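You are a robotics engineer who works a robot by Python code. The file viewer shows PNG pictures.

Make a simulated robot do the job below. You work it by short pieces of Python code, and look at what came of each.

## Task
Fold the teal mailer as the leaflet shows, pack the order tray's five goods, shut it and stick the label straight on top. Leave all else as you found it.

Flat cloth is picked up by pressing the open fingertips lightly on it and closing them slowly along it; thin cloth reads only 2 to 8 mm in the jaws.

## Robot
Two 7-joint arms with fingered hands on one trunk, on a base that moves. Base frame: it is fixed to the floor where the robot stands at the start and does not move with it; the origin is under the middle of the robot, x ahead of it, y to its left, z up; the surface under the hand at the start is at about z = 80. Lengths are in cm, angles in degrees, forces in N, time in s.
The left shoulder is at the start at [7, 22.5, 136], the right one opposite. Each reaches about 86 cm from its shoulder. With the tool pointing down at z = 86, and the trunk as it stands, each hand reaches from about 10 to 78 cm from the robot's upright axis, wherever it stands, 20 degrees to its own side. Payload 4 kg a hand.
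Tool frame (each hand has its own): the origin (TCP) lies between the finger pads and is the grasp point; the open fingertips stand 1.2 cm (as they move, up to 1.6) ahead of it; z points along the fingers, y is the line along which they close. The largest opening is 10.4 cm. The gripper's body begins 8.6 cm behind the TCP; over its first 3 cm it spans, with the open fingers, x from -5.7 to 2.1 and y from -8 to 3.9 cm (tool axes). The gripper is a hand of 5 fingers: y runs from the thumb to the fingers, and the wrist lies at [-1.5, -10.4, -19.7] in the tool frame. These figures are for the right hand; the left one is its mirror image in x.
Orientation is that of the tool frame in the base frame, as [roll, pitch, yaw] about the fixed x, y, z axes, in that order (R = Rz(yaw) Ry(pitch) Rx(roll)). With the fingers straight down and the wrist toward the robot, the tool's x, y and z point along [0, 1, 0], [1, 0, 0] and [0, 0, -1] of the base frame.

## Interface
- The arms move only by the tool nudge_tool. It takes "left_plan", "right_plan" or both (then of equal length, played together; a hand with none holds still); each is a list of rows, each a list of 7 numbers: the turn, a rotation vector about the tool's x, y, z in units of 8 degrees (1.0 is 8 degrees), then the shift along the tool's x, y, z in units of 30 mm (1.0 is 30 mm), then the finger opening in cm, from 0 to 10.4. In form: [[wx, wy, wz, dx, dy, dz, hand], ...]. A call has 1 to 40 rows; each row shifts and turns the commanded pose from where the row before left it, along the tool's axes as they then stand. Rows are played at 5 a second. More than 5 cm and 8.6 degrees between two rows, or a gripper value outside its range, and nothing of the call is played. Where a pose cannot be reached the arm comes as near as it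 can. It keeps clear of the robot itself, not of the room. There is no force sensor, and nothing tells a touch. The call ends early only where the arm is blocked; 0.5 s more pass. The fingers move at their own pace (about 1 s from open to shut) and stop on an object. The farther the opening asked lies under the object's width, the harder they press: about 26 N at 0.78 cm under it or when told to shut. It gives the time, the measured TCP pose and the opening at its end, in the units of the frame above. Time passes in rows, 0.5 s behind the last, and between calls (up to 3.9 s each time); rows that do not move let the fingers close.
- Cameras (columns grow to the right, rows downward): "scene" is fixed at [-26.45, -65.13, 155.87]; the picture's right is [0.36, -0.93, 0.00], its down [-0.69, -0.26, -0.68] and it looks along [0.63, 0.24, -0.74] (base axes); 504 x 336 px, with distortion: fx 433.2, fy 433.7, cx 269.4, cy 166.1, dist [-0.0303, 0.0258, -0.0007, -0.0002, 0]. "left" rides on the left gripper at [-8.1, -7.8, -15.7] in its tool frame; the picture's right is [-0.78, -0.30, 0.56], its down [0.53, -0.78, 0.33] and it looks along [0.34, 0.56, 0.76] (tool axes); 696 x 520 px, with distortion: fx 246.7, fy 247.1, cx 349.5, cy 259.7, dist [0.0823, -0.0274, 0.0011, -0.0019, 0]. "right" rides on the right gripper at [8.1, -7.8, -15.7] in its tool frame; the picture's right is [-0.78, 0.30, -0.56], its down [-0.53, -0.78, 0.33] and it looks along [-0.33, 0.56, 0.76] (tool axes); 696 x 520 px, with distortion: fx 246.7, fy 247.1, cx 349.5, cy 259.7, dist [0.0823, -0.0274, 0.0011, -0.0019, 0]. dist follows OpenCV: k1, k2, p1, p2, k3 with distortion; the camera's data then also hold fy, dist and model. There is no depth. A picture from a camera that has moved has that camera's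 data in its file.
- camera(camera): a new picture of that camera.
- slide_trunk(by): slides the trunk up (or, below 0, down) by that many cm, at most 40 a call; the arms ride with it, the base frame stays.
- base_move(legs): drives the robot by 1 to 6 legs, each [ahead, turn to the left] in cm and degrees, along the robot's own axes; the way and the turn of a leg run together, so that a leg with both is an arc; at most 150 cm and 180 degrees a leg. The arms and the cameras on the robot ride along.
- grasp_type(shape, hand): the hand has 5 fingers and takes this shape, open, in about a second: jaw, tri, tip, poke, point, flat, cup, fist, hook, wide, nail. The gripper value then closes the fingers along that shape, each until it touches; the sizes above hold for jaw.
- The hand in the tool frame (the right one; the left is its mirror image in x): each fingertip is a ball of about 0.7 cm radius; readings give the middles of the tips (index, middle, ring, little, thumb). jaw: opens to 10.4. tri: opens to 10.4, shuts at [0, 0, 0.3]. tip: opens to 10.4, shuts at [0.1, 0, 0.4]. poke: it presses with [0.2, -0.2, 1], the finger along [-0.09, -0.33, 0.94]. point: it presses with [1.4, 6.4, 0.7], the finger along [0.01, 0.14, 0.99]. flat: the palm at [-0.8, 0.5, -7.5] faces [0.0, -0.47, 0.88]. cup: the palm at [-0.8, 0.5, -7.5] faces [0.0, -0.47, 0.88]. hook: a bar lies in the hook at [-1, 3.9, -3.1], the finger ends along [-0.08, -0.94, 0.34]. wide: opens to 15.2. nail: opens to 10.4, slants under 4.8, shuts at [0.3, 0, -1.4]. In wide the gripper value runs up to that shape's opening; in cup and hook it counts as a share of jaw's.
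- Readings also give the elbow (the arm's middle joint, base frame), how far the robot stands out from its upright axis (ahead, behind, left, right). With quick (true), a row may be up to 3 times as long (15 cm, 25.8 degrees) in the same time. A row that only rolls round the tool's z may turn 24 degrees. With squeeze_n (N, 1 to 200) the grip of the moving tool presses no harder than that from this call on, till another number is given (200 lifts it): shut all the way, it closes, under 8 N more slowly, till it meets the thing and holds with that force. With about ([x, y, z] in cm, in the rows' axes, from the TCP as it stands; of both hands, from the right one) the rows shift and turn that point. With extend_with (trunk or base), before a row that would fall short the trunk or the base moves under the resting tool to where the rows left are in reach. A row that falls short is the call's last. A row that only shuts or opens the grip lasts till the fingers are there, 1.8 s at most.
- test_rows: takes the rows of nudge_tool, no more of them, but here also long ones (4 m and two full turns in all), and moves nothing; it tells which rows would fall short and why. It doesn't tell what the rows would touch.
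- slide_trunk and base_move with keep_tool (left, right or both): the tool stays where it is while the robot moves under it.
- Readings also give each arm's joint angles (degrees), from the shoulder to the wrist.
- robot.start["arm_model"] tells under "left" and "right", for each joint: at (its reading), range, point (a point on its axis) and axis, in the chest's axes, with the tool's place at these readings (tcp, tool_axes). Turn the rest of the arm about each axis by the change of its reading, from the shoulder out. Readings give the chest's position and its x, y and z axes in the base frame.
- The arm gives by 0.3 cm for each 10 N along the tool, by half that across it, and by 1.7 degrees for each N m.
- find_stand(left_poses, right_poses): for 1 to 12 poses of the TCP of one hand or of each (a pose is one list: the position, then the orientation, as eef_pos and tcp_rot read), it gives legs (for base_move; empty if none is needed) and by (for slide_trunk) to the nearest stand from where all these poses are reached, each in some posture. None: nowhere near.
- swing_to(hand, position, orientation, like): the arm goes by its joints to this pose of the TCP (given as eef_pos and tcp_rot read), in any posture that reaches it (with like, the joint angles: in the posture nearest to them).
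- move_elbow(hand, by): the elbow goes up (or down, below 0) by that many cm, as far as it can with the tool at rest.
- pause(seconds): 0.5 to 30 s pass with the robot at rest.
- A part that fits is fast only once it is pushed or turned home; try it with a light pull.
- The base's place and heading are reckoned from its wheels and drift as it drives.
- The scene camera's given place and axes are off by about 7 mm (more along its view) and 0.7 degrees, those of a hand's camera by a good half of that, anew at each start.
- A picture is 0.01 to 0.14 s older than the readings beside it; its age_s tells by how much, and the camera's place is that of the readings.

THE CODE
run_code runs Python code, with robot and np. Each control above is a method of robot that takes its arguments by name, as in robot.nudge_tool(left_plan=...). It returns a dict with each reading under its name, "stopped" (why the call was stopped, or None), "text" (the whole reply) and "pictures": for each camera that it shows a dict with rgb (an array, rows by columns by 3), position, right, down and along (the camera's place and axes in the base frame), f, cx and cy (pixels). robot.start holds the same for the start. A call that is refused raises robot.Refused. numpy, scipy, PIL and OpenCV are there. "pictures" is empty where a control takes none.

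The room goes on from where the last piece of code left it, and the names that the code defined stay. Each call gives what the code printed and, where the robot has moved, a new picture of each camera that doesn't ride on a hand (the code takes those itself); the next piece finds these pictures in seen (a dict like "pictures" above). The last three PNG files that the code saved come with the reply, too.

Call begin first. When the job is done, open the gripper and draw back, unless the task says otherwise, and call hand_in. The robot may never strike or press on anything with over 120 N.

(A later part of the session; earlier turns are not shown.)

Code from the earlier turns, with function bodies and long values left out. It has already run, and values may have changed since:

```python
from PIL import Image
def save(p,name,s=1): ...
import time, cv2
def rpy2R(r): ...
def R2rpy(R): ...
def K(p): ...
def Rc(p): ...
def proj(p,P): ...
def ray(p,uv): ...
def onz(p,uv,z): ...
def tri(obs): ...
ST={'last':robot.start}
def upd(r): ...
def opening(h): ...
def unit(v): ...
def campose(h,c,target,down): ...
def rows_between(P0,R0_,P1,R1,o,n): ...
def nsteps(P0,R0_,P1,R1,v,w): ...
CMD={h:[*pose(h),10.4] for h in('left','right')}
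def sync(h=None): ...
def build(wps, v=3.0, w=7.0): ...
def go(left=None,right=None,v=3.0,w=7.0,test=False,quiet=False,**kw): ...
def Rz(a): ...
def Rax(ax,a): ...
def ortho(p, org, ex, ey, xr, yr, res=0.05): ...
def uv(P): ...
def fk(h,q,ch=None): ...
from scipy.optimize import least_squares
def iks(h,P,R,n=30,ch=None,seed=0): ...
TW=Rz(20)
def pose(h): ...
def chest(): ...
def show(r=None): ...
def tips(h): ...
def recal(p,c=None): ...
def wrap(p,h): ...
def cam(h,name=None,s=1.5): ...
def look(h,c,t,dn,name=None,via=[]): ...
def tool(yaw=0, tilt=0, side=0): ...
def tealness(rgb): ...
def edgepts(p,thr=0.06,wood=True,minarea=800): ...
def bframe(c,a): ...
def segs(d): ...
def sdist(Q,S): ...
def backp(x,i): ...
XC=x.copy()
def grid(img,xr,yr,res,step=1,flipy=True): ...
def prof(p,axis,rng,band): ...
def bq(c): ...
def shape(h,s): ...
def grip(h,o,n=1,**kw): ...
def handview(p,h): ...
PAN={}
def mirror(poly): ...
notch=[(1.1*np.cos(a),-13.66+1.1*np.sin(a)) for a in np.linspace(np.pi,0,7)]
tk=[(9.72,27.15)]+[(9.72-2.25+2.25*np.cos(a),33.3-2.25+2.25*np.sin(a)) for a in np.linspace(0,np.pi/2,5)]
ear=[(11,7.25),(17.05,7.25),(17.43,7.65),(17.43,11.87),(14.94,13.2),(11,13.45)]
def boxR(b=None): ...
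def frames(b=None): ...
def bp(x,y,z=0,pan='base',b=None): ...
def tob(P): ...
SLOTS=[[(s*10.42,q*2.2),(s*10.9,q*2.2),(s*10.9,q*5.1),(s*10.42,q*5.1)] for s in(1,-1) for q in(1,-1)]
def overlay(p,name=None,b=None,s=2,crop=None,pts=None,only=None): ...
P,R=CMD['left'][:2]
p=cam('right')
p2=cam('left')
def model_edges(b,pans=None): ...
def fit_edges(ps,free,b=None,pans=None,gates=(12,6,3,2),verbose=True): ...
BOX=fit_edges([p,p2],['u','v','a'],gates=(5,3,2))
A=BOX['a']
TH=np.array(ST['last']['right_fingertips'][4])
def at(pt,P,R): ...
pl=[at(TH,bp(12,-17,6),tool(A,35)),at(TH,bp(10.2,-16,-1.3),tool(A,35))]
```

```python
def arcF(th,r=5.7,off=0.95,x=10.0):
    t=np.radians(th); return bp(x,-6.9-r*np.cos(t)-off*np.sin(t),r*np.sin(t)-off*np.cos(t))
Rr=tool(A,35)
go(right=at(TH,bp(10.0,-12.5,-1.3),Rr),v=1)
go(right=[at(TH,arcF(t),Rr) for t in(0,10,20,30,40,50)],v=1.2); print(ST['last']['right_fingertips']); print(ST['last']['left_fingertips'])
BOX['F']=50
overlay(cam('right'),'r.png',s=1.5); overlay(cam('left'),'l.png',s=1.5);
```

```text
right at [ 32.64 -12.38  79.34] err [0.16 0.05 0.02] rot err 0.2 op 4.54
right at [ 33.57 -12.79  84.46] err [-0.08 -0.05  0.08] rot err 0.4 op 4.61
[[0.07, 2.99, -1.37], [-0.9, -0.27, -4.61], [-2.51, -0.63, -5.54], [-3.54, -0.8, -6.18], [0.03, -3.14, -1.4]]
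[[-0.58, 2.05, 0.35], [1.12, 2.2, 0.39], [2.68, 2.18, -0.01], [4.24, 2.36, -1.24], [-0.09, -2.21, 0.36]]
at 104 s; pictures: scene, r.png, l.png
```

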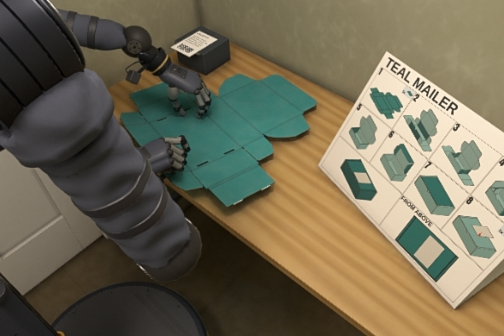

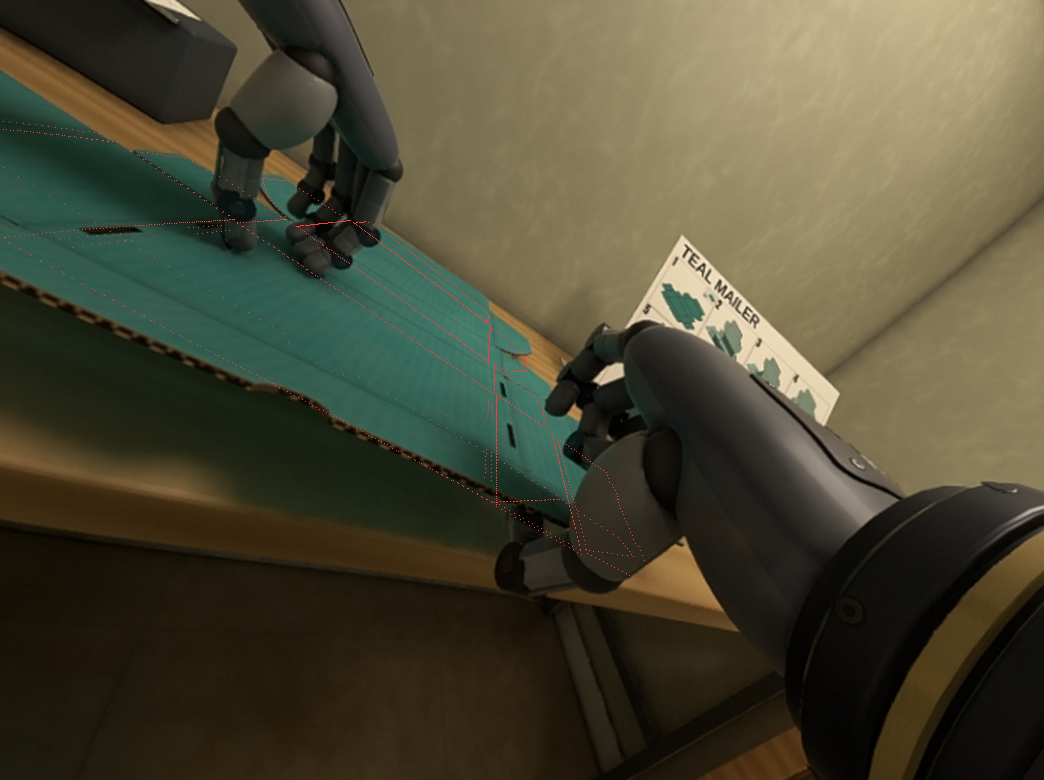

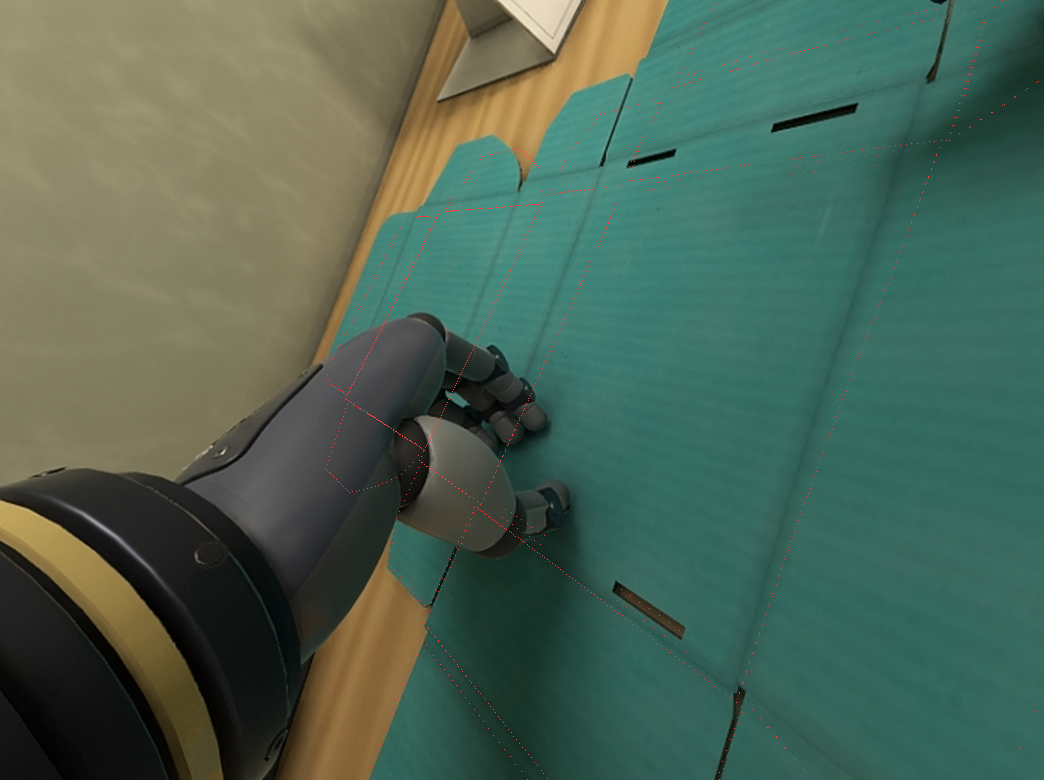

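```python
pr=cam('right');pl_=cam('left')
go(right=[at(TH,arcF(t),Rr) for t in(40,25,10)]+[at(TH,bp(10,-16,0),Rr)],v=1.5)
pr=cam('right');pl_=cam('left'); ps=cam('scene')
BOX['F']=10
BOX=fit_edges([pl_,ps],['u','v','a'],gates=(10,5,3))
overlay(pr,'r.png',s=1.5); overlay(pl_,'l.png',s=1.5);
```

```text
right at [ 29.1  -11.56  80.77] err [ 0.   -0.02  0.15] rot err 0.2 op 4.51
{'u': 44.04, 'v': -5.04, 'a': -14.88} n 868 of 867 rms 0.39
at 106 s; pictures: scene, r.png, l.png
```

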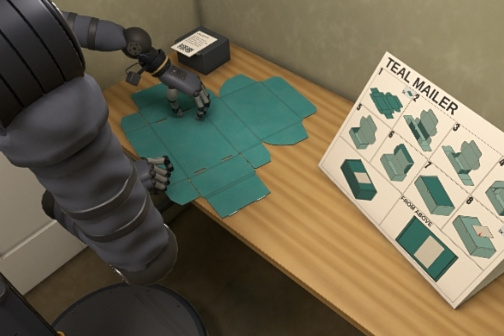

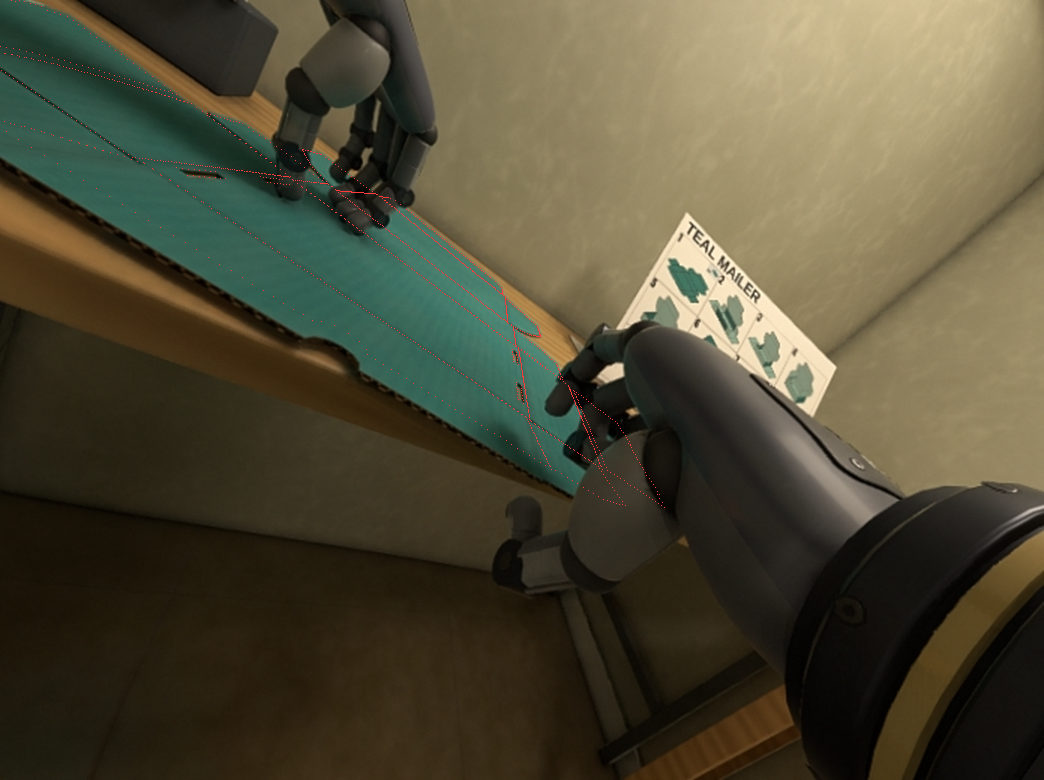

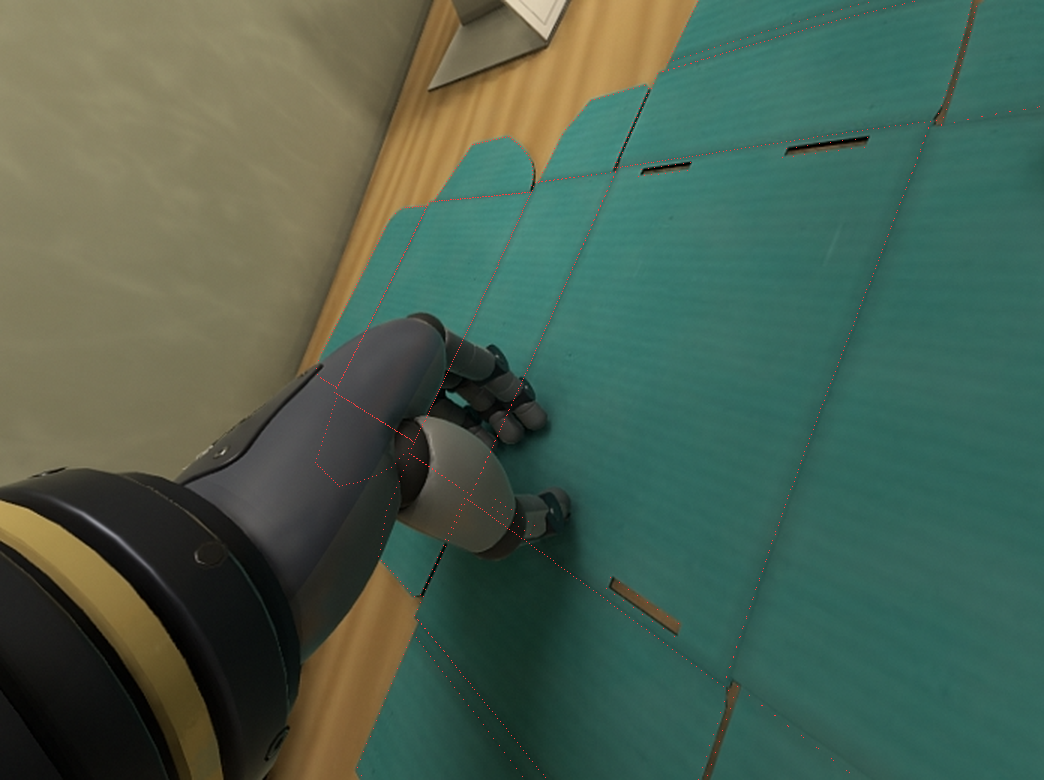

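```python
def elbow(h): return TW@np.array(ST['last'][h+'_elbow'])
def wallgap():
    e=elbow('left'); return float(np.hypot(max(0,31-e[0]),max(0,34.3-e[1])))
def up(h,d,v=1.5): return go(**{h:(CMD[h][0]+[0,0,d],None)},v=v,quiet=True)
BOX['F']=0; A=BOX['a']
up('left',2)
pl=[(bp(1.5,1.5,3),tool(A-65),6.0)]
if go(left=pl,test=True):
    go(left=pl); go(left=(bp(1.5,1.5,0.9),None),v=0.7); print(ST['last']['left_fingertips'],tob(tips('left')),wallgap())
Rr=tool(A+15,35)
pl=[at(TH,bp(9.5,-16,-1.3),Rr),at(TH,bp(9.5,-12.5,-1.3),Rr)]+[at(TH,arcF(t,x=9.5),Rr) for t in range(0,91,10)]
if go(right=pl,test=True):
    go(right=pl,v=1.2); print(ST['last']['right_fingertips']); print(ST['last']['left_fingertips'])
BOX['F']=90
overlay(cam('right'),'r.png',s=1.5); overlay(cam('left'),'l.png',s=1.5);
```

```text
TEST every row is in reach
left at [45.04 -6.95 83.08] err [-0.06 -0.08 -0.04] rot err 0.4 op 5.79
left at [45.13 -7.09 81.5 ] err [ 0.02 -0.22  0.48] rot err 0.2 op 5.81
[[-0.56, 3.67, 0.39], [1.06, 3.55, 0.31], [2.78, 3.67, 0.08], [4.4, 3.85, -1.16], [0.05, -3.8, 0.36]] [[ 5.27  2.61  1.  ]
 [ 4.48  4.03  1.08]
 [ 3.86  5.64  1.31]
 [ 3.34  7.18  2.55]
 [-1.77  0.02  1.01]] 10.664856640144759
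TEST every row is in reach
right at [ 37.27 -12.27  86.31] err [ 0.01 -0.01 -0.01] rot err 0.3 op 4.51
[[0.07, 2.99, -1.37], [-0.9, -0.27, -4.61], [-2.51, -0.63, -5.54], [-3.54, -0.8, -6.18], [-0.04, -3.03, -1.54]]
[[-0.67, 3.85, 0.39], [1.12, 3.74, 0.45], [2.78, 3.67, 0.08], [4.4, 3.85, -1.16], [0.03, -4.31, 0.28]]
at 113 s; pictures: scene, r.png, l.png
```

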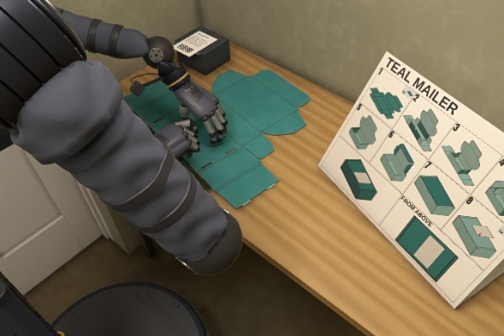

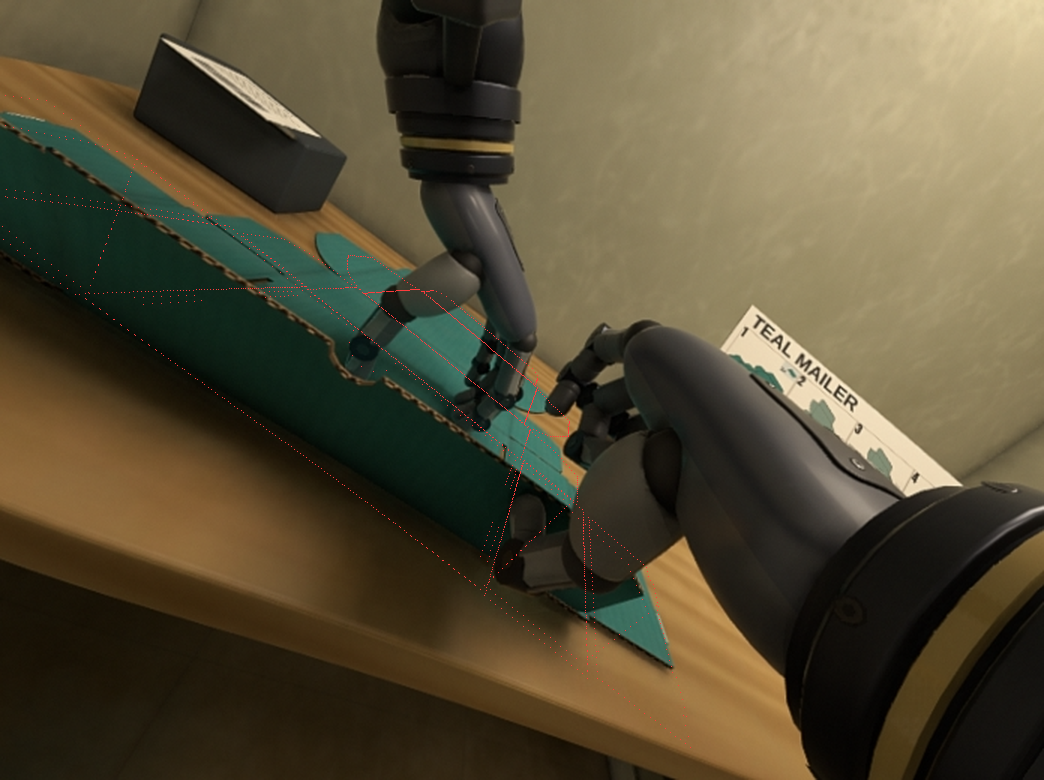

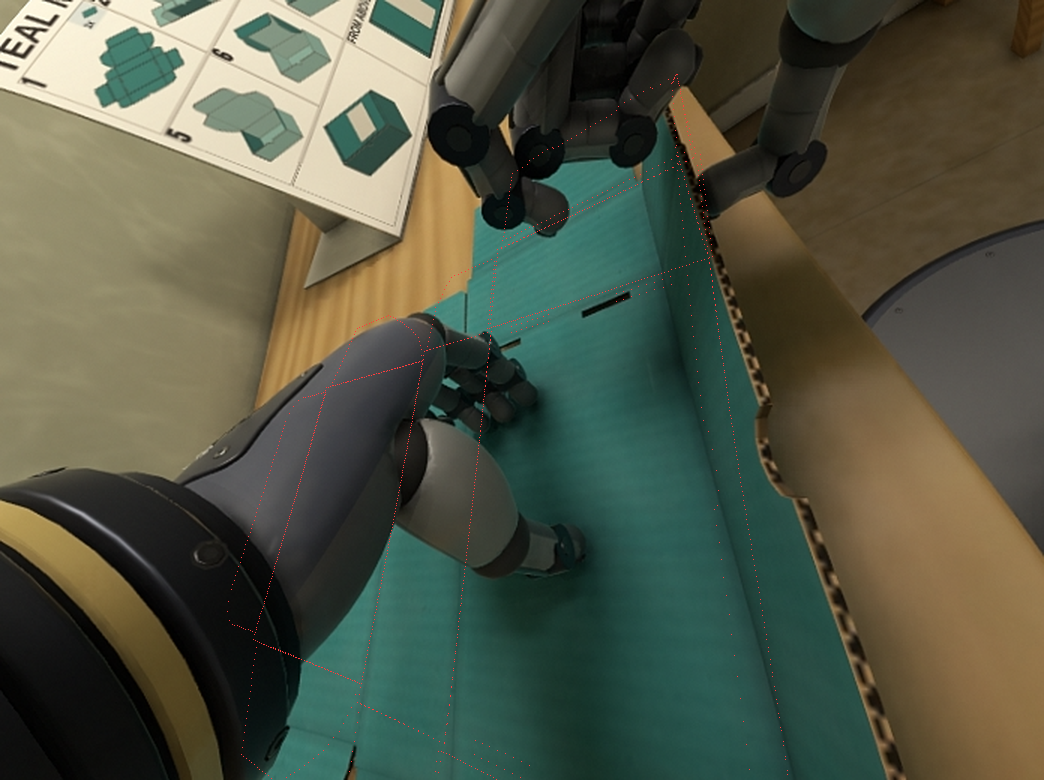

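```python
def fit_pts(obs,free,b=None,verbose=True):
    # obs: (pic, scale, [(pan,x,y,u,v),...])
    b=dict(b or BOX); x0=np.array([b[k] for k in free],float)
    def res(x):
        F=frames(dict(b,**dict(zip(free,x)))); out=[]
        for p,s,L in obs:
            Q=np.array([F[k][0]@[a,c,0]+F[k][1] for k,a,c,_,_ in L]); out.append((proj(p,Q)-((np.array([l[3:] for l in L])+0.5)/s-0.5)).ravel())
        return np.concatenate(out+[(x-x0)*0.01])
    s=least_squares(res,x0,loss='soft_l1',f_scale=2); b.update(dict(zip(free,map(float,s.x))))
    if verbose: print({k:round(b[k],1) for k in free},'res',s.fun[:-len(free)].round(0))
    return b
pr=cam('right');pl_=cam('left'); ps=cam('scene')
b=fit_pts([(pl_,1.5,[('base',10.66,-2.2,583,315),('base',10.66,-5.1,629,297),('base',10.66,2.2,519,343),('F',1.1,-13.66,766,404),('F',-1.1,-13.66,803,498),('Sr',18.1,7.05,467,293)]),
 (pr,1.5,[('F',1.1,-13.66,387,380),('F',-1.1,-13.66,332,341),('Ir',25.35,-6.32,673,667),('Il',-25.35,6.32,78,130)])],['u','v','a','z','rx','ry','F'])
go(right=[at(TH,arcF(t,x=9.5),Rr) for t in(80,70,60,50,40,30)]+[at(TH,bp(9.5,-16,2),Rr)],v=1.2)
pr=cam('right');pl_=cam('left'); ps=cam('scene')
BOX.update(u=b['u'],v=b['v'],a=b['a'],F=40)
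BOX=fit_edges([pl_,ps],['u','v','a'],gates=(10,5,3))
overlay(pr,'r.png',s=1.5); overlay(pl_,'l.png',s=1.5);
```

```text
{'u': 45.1, 'v': -4.4, 'a': -8.0, 'z': 80.3, 'rx': -2.2, 'ry': 0.4, 'F': 66.4} res [-2.  1. -1. -1.  1. -0.  1. -0. -1. -0.  1. -6. -2. -2.  0.  1. -2. -0.
 -1.  0.]
right at [ 29.53 -10.15  82.83] err [0.15 0.02 0.21] rot err 0.2 op 4.55
{'u': 45.0, 'v': -4.38, 'a': -8.14} n 570 of 568 rms 0.25
at 116 s; pictures: scene, r.png, l.png
```

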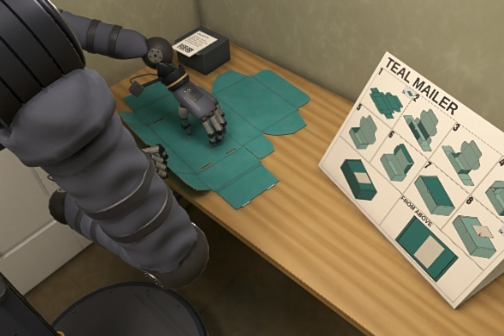

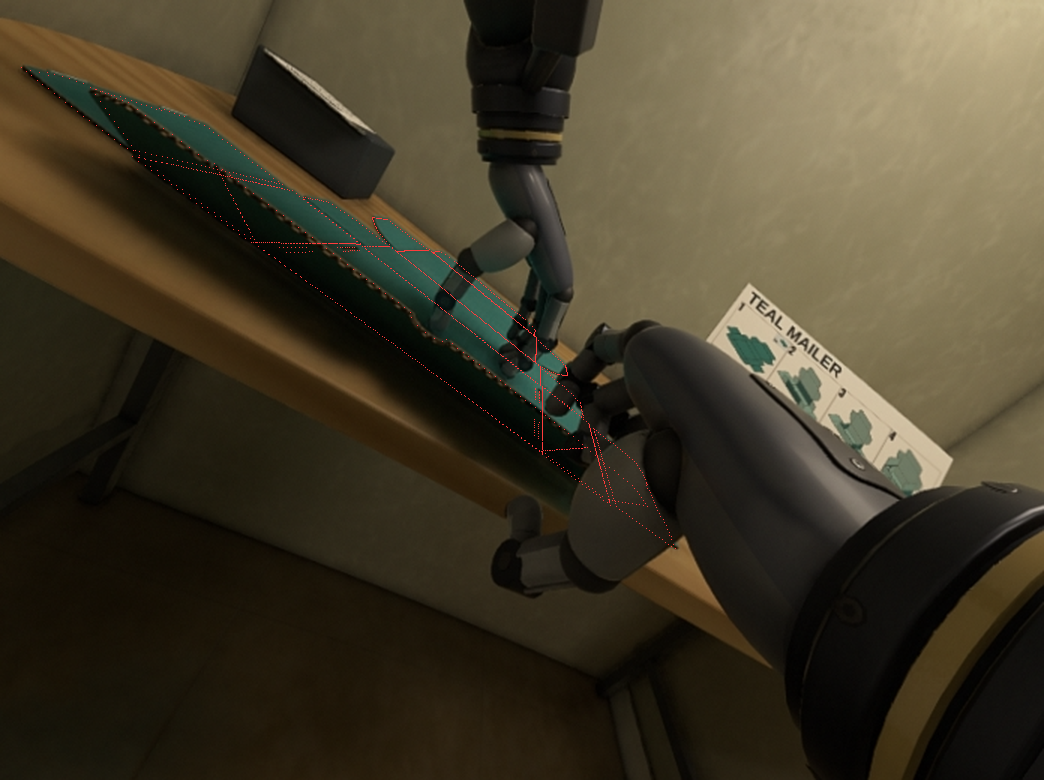

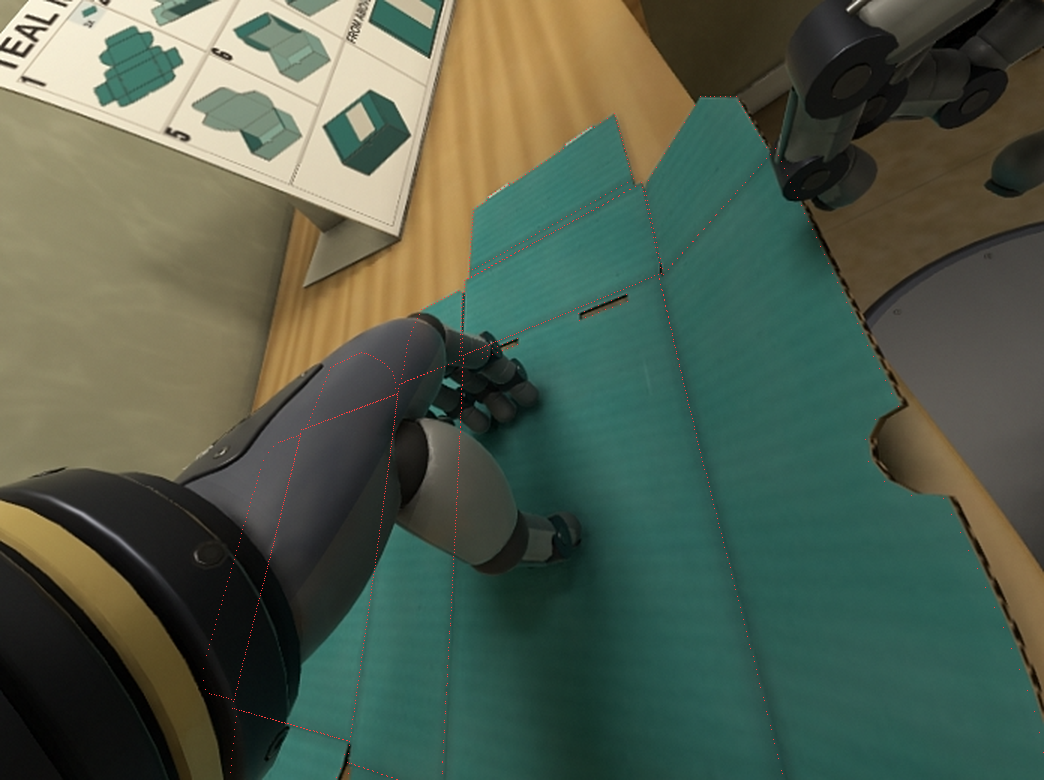

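```python
A=BOX['a']
go(right=at(TH,bp(12,-21,6),tool(A,35)),v=2)
up('left',2)
pl=[(bp(0.5,1.5,3),tool(A-75),7.0)]
if go(left=pl,test=True):
    go(left=pl); go(left=(bp(0.5,1.5,0.55),None),v=0.7); print(ST['last']['left_fingertips'],tob(tips('left')),wallgap())
shape('right','poke'); PK={'right':np.array([0.04,0.5,0.45]),'left':np.array([-0.04,0.5,0.45])}; print(ST['last']['right_fingertips'],CMD['right'][2])
CMD['right'][2]=0
Rr=tool(A+15,48)
pl=[at(PK['right'],bp(3,-16,3.3),Rr)]+[at(PK['right'],arcF(t,r=5.6,x=2.5),Rr) for t in range(45,106,10)]
if go(right=pl,test=True):
    go(right=pl,v=1.2); print(ST['last']['right_fingertips']); print(ST['last']['left_fingertips'])
BOX['F']=105
pr=cam('right');pl_=cam('left'); ps=cam('scene')
overlay(pr,'r.png',s=1.5); overlay(pl_,'l.png',s=1.5);
```

```text
right at [ 25.75 -13.88  86.87] err [ 0.03 -0.07  0.25] rot err 0.4 op 4.55
TEST every row is in reach
left at [46.48 -5.16 83.19] err [ 0.06 -0.07  0.07] rot err 0.5 op 6.84
left at [46.4  -5.27 81.42] err [-0.02 -0.18  0.75] rot err 0.5 op 6.76
[[-0.55, 4.08, 0.33], [1.04, 4.11, 0.35], [2.77, 4.23, 0.08], [4.18, 4.15, -1.18], [-0.01, -4.44, 0.25]] [[ 4.77  2.05  1.  ]
 [ 4.38  3.59  0.98]
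 [ 4.04  5.3   1.24]
 [ 3.58  6.63  2.5 ]
 [-3.6   0.33  1.02]] 9.9123851725963
[[0.23, 0.41, 0.4], [-0.92, -0.34, -4.51], [-2.49, -0.73, -5.2], [-3.87, -0.78, -5.48], [1.15, 0.07, -3.85]] 4.5
TEST every row is in reach
right at [37.66 -5.97 85.93] err [-0.02  0.1   0.23] rot err 0.3 op 0.01
[[0.36, -0.3, 0.15], [-0.94, -0.36, -4.79], [-2.45, -0.68, -5.48], [-3.65, -0.86, -6.2], [0.57, -0.34, -4.14]]
[[-0.67, 4.22, 0.45], [1.08, 4.39, 0.43], [2.77, 4.23, 0.08], [4.18, 4.15, -1.18], [-0.06, -4.28, 0.3]]
at 125 s; pictures: scene, r.png, l.png
```

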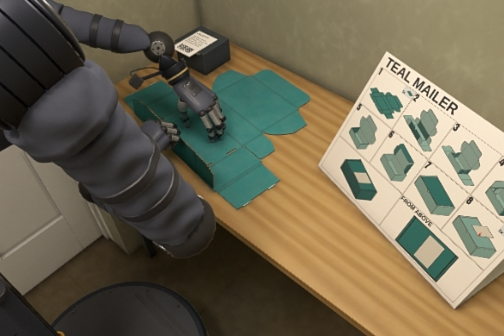

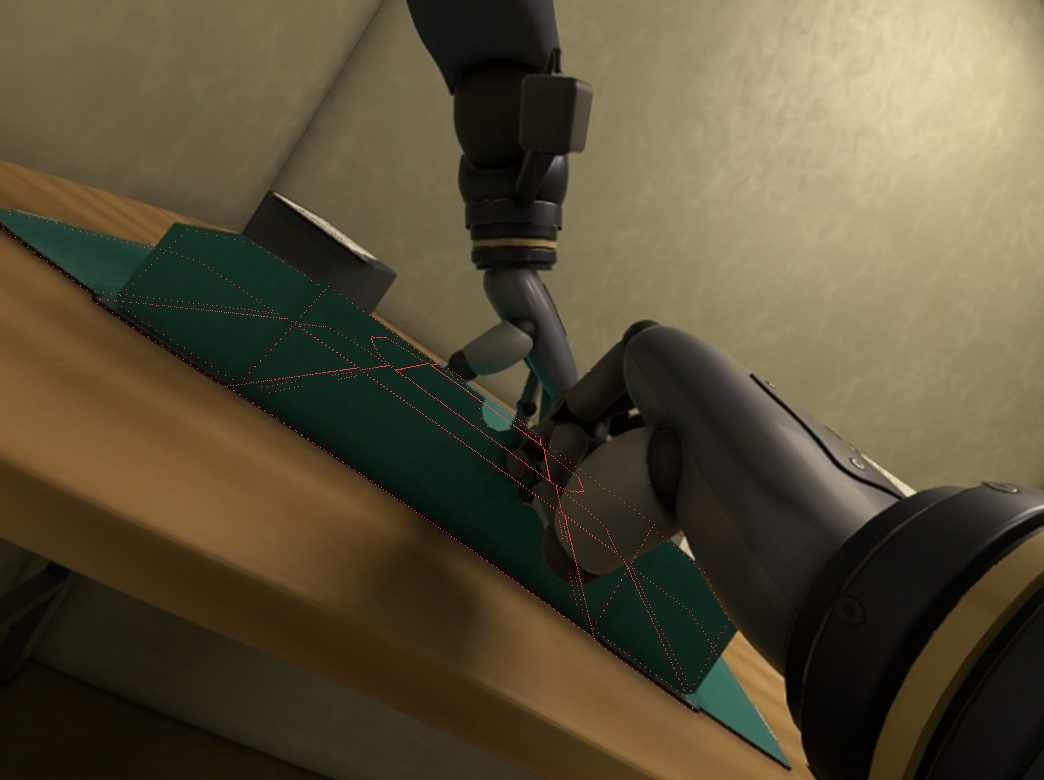

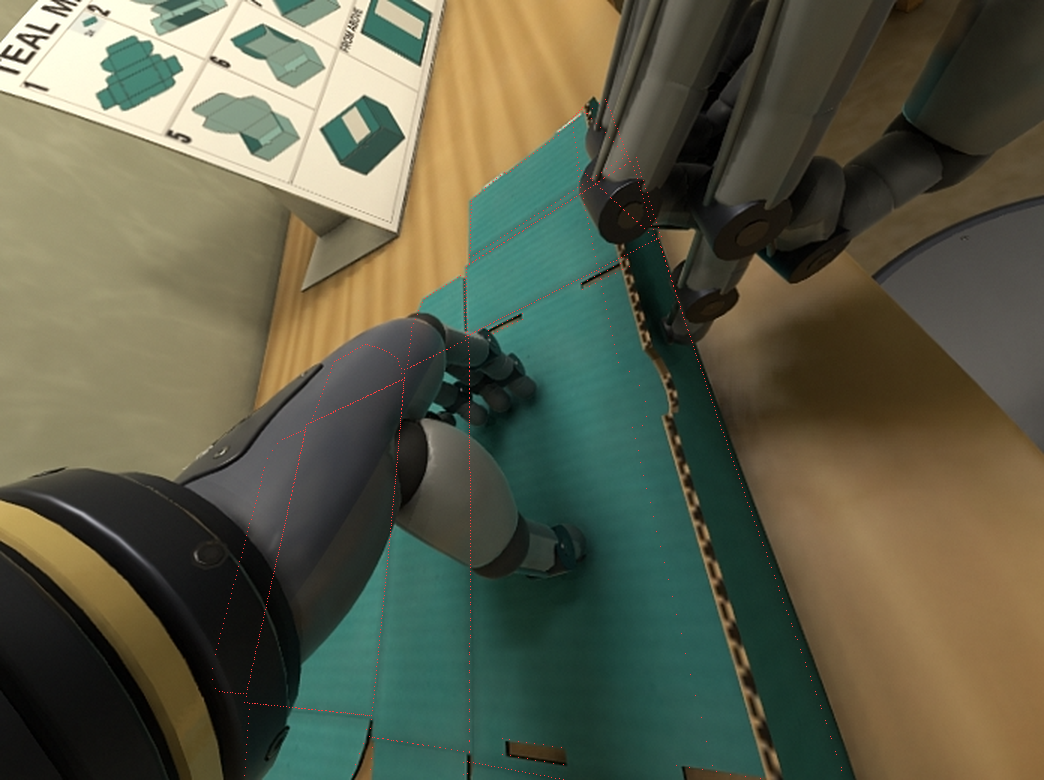

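```python
go(right=[at(PK['right'],arcF(t,r=5.6,x=2.5),Rr) for t in (112,120)],v=1.0); print(ST['last']['right_fingertips'])
p1=cam('left'); p1r=cam('right'); BOX['F']=120; overlay(p1,'a.png',s=1.5)
go(right=[at(PK['right'],arcF(t,r=5.6,x=2.5),Rr) for t in (110,100,90,80)]+[at(PK['right'],bp(4,-14,7),Rr)],v=1.2)
BOX['F']=90
pr=cam('right');pl_=cam('left'); ps=cam('scene')
overlay(pr,'r.png',s=1.5); overlay(pl_,'l.png',s=1.5);
```

```text
right at [38.98 -6.23 85.71] err [-0.13  0.04  0.34] rot err 0.2 op 0.01
[[0.23, 0.2, 0.39], [-0.94, -0.36, -4.79], [-2.45, -0.68, -5.48], [-3.65, -0.86, -6.2], [0.62, -0.27, -4.01]]
right at [30.04 -6.56 87.16] err [ 0.12 -0.09  0.11] rot err 0.2 op 0.01
at 129 s; pictures: scene, a.png, r.png, l.png
```

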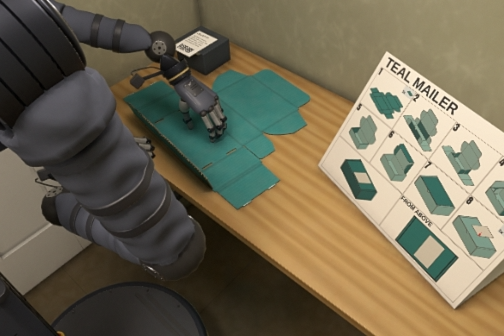

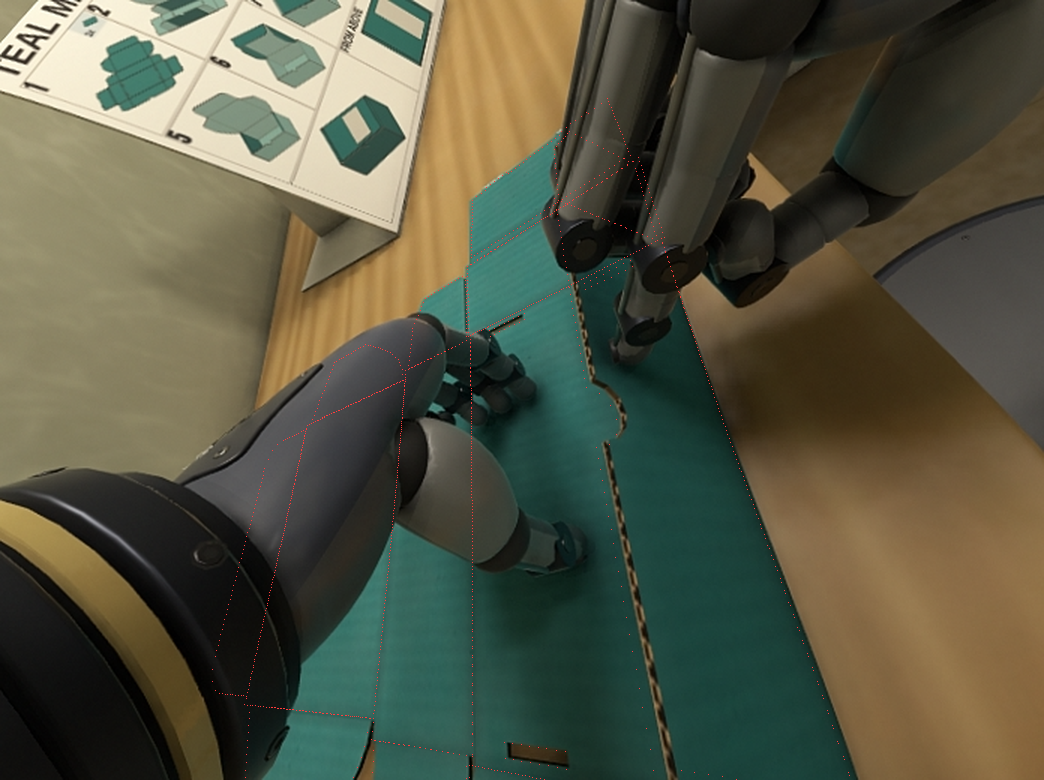

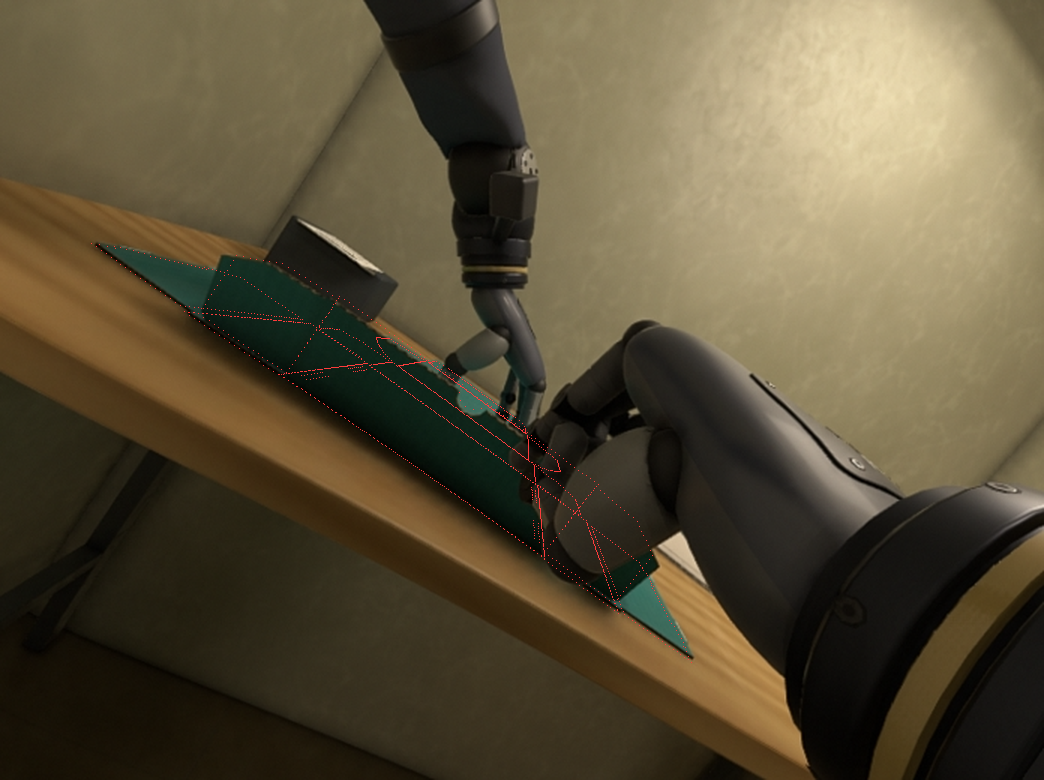

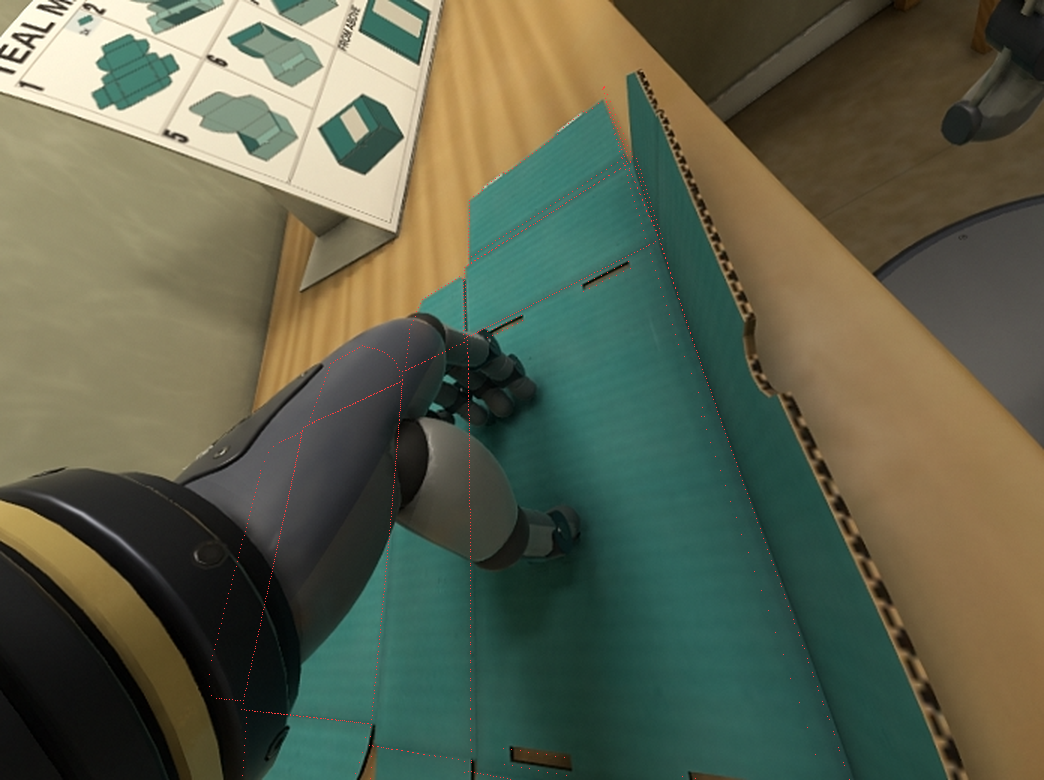

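```python
fit_pts([(p1,1.5,[('F',1.1,-13.66,593,380),('F',-1.1,-13.66,606,443)])],['F'])
BOX=fit_pts([(pl_,1.5,[('F',1.1,-13.66,750,316),('F',-1.1,-13.66,783,395),('F',17.43,-11.87,628,74)])],['F'])
upd(robot.pause(seconds=10)); p2=cam('left'); overlay(p2,'l.png',s=1.5);
```

```text
{'F': 195.6} res [ 1. 49. -3. 34.]
{'F': 74.9} res [-0.  5.  0.  2.  2. -2.]
at 139 s; pictures: scene, l.png
```

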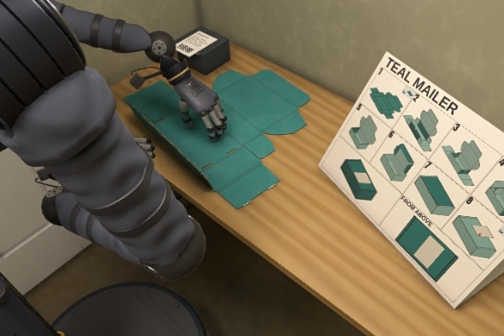

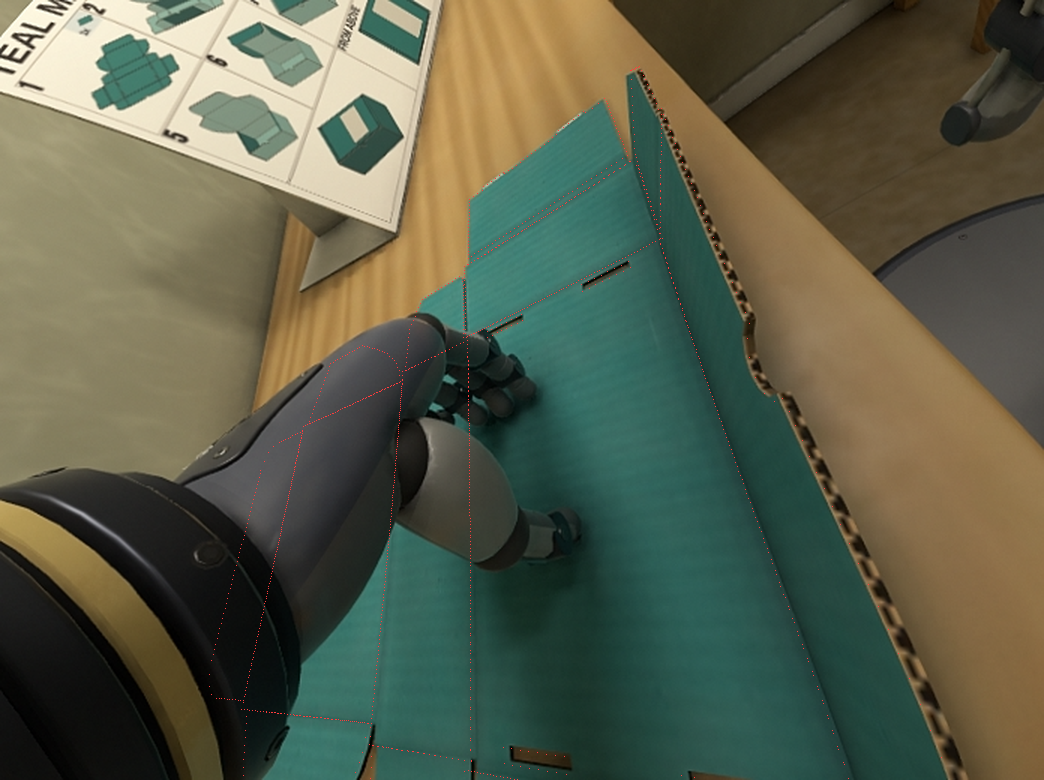

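```python
def scan(p,s,L,key,rng):
    best=[]
    for a in rng:
        F=frames(dict(BOX,**{key:a})); Q=np.array([F[k][0]@[x,y,0]+F[k][1] for k,x,y,_,_ in L]); best.append(np.abs(proj(p,Q)-np.array([l[3:] for l in L])/s).mean())
    i=int(np.argmin(best)); return rng[i],round(best[i],1)
print(scan(p1,1.5,[('F',1.1,-13.66,593,380),('F',-1.1,-13.66,606,443)],'F',np.arange(90,140)))
go(right=[at(PK['right'],arcF(t,r=5.6,x=2.5),Rr) for t in (70,80,90,100,110,120,128,135)],v=1.2); print(ST['last']['right_fingertips'])
p1=cam('left'); BOX['F']=131; overlay(p1,'a.png',s=1.5)
go(right=[at(PK['right'],arcF(t,r=5.6,x=2.5),Rr) for t in (125,110,100,90,80)]+[at(PK['right'],bp(4,-14,7),Rr)],v=1.2)
BOX['F']=89
pl_=cam('left'); overlay(pl_,'l.png',s=1.5);
```

```text
(np.int64(116), np.float64(0.5))
right at [40.33 -6.42 84.92] err [-0.08  0.04  0.24] rot err 0.2 op 0.01
[[0.28, -0.17, 0.23], [-0.94, -0.36, -4.79], [-2.45, -0.68, -5.48], [-3.65, -0.86, -6.2], [0.62, -0.27, -4.01]]
right at [30.07 -6.57 87.25] err [ 0.15 -0.09  0.2 ] rot err 0.2 op 0.01
at 144 s; pictures: scene, a.png, l.png
```

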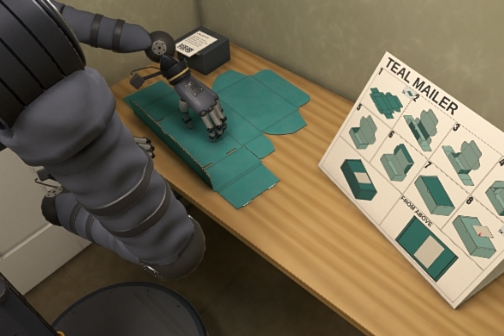

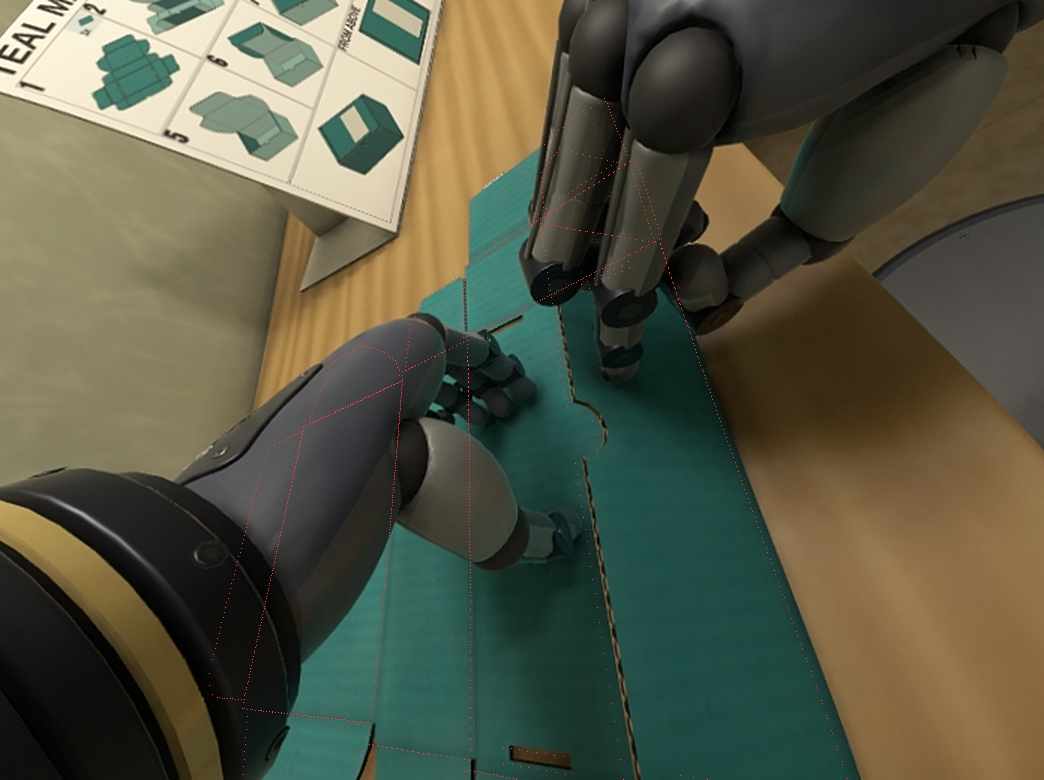

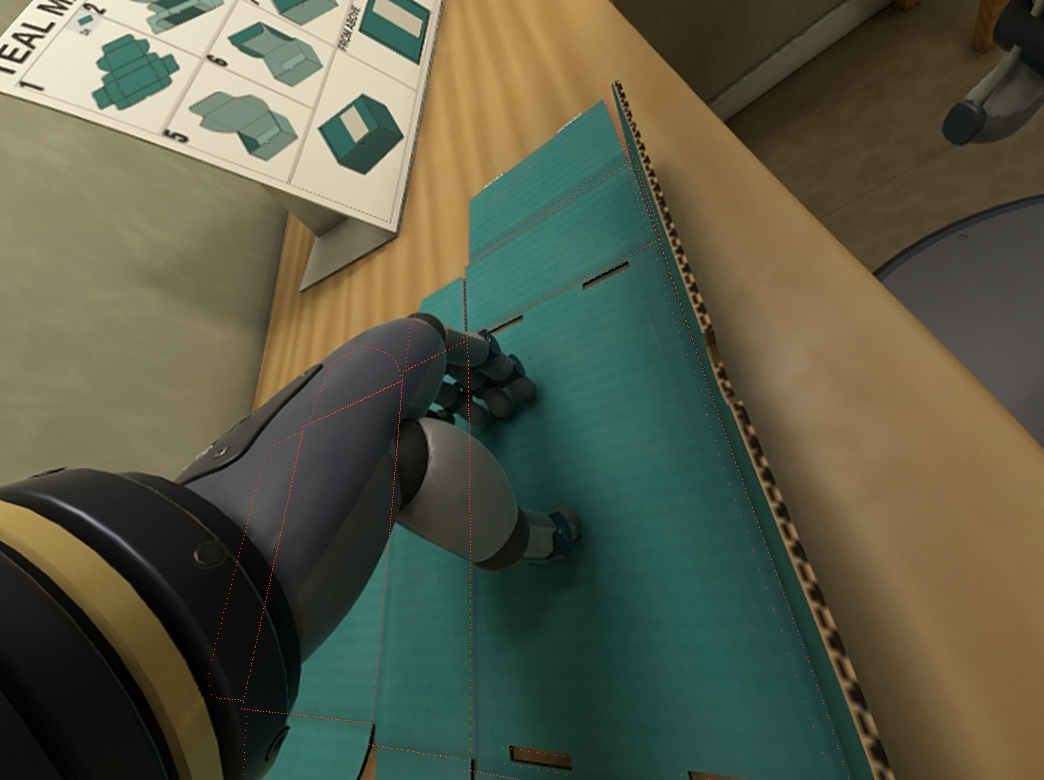

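```python
print(scan(p1,1.5,[('F',1.1,-13.66,574,401),('F',-1.1,-13.66,585,459)],'F',np.arange(90,150)))
print(scan(pl_,1.5,[('F',1.1,-13.66,708,328),('F',-1.1,-13.66,733,402)],'F',np.arange(60,100)))
go(right=[at(PK['right'],arcF(t,r=5.6,x=2.5),Rr) for t in (80,90,100,110,120,130,138,144)],v=1.2); print(ST['last']['right_fingertips'])
p1=cam('left'); BOX['F']=140; overlay(p1,'a.png',s=1.5)
go(right=[at(PK['right'],arcF(t,r=5.6,x=2.5),Rr) for t in (135,125,110,100,90,80)]+[at(PK['right'],bp(4,-14,7),Rr)],v=1.2)
BOX['F']=89
pl_=cam('left'); overlay(pl_,'l.png',s=1.5);
```

```text
(np.int64(125), np.float64(1.0))
(np.int64(83), np.float64(2.3))
right at [40.87 -6.41 84.44] err [-0.22  0.15  0.33] rot err 0.2 op 0.01
[[0.27, -0.29, 0.28], [-0.94, -0.36, -4.79], [-2.45, -0.68, -5.48], [-3.65, -0.86, -6.2], [0.67, -0.48, -4.13]]
right at [30.02 -6.66 87.2 ] err [ 0.1  -0.18  0.15] rot err 0.1 op 0.01
at 150 s; pictures: scene, a.png, l.png
```

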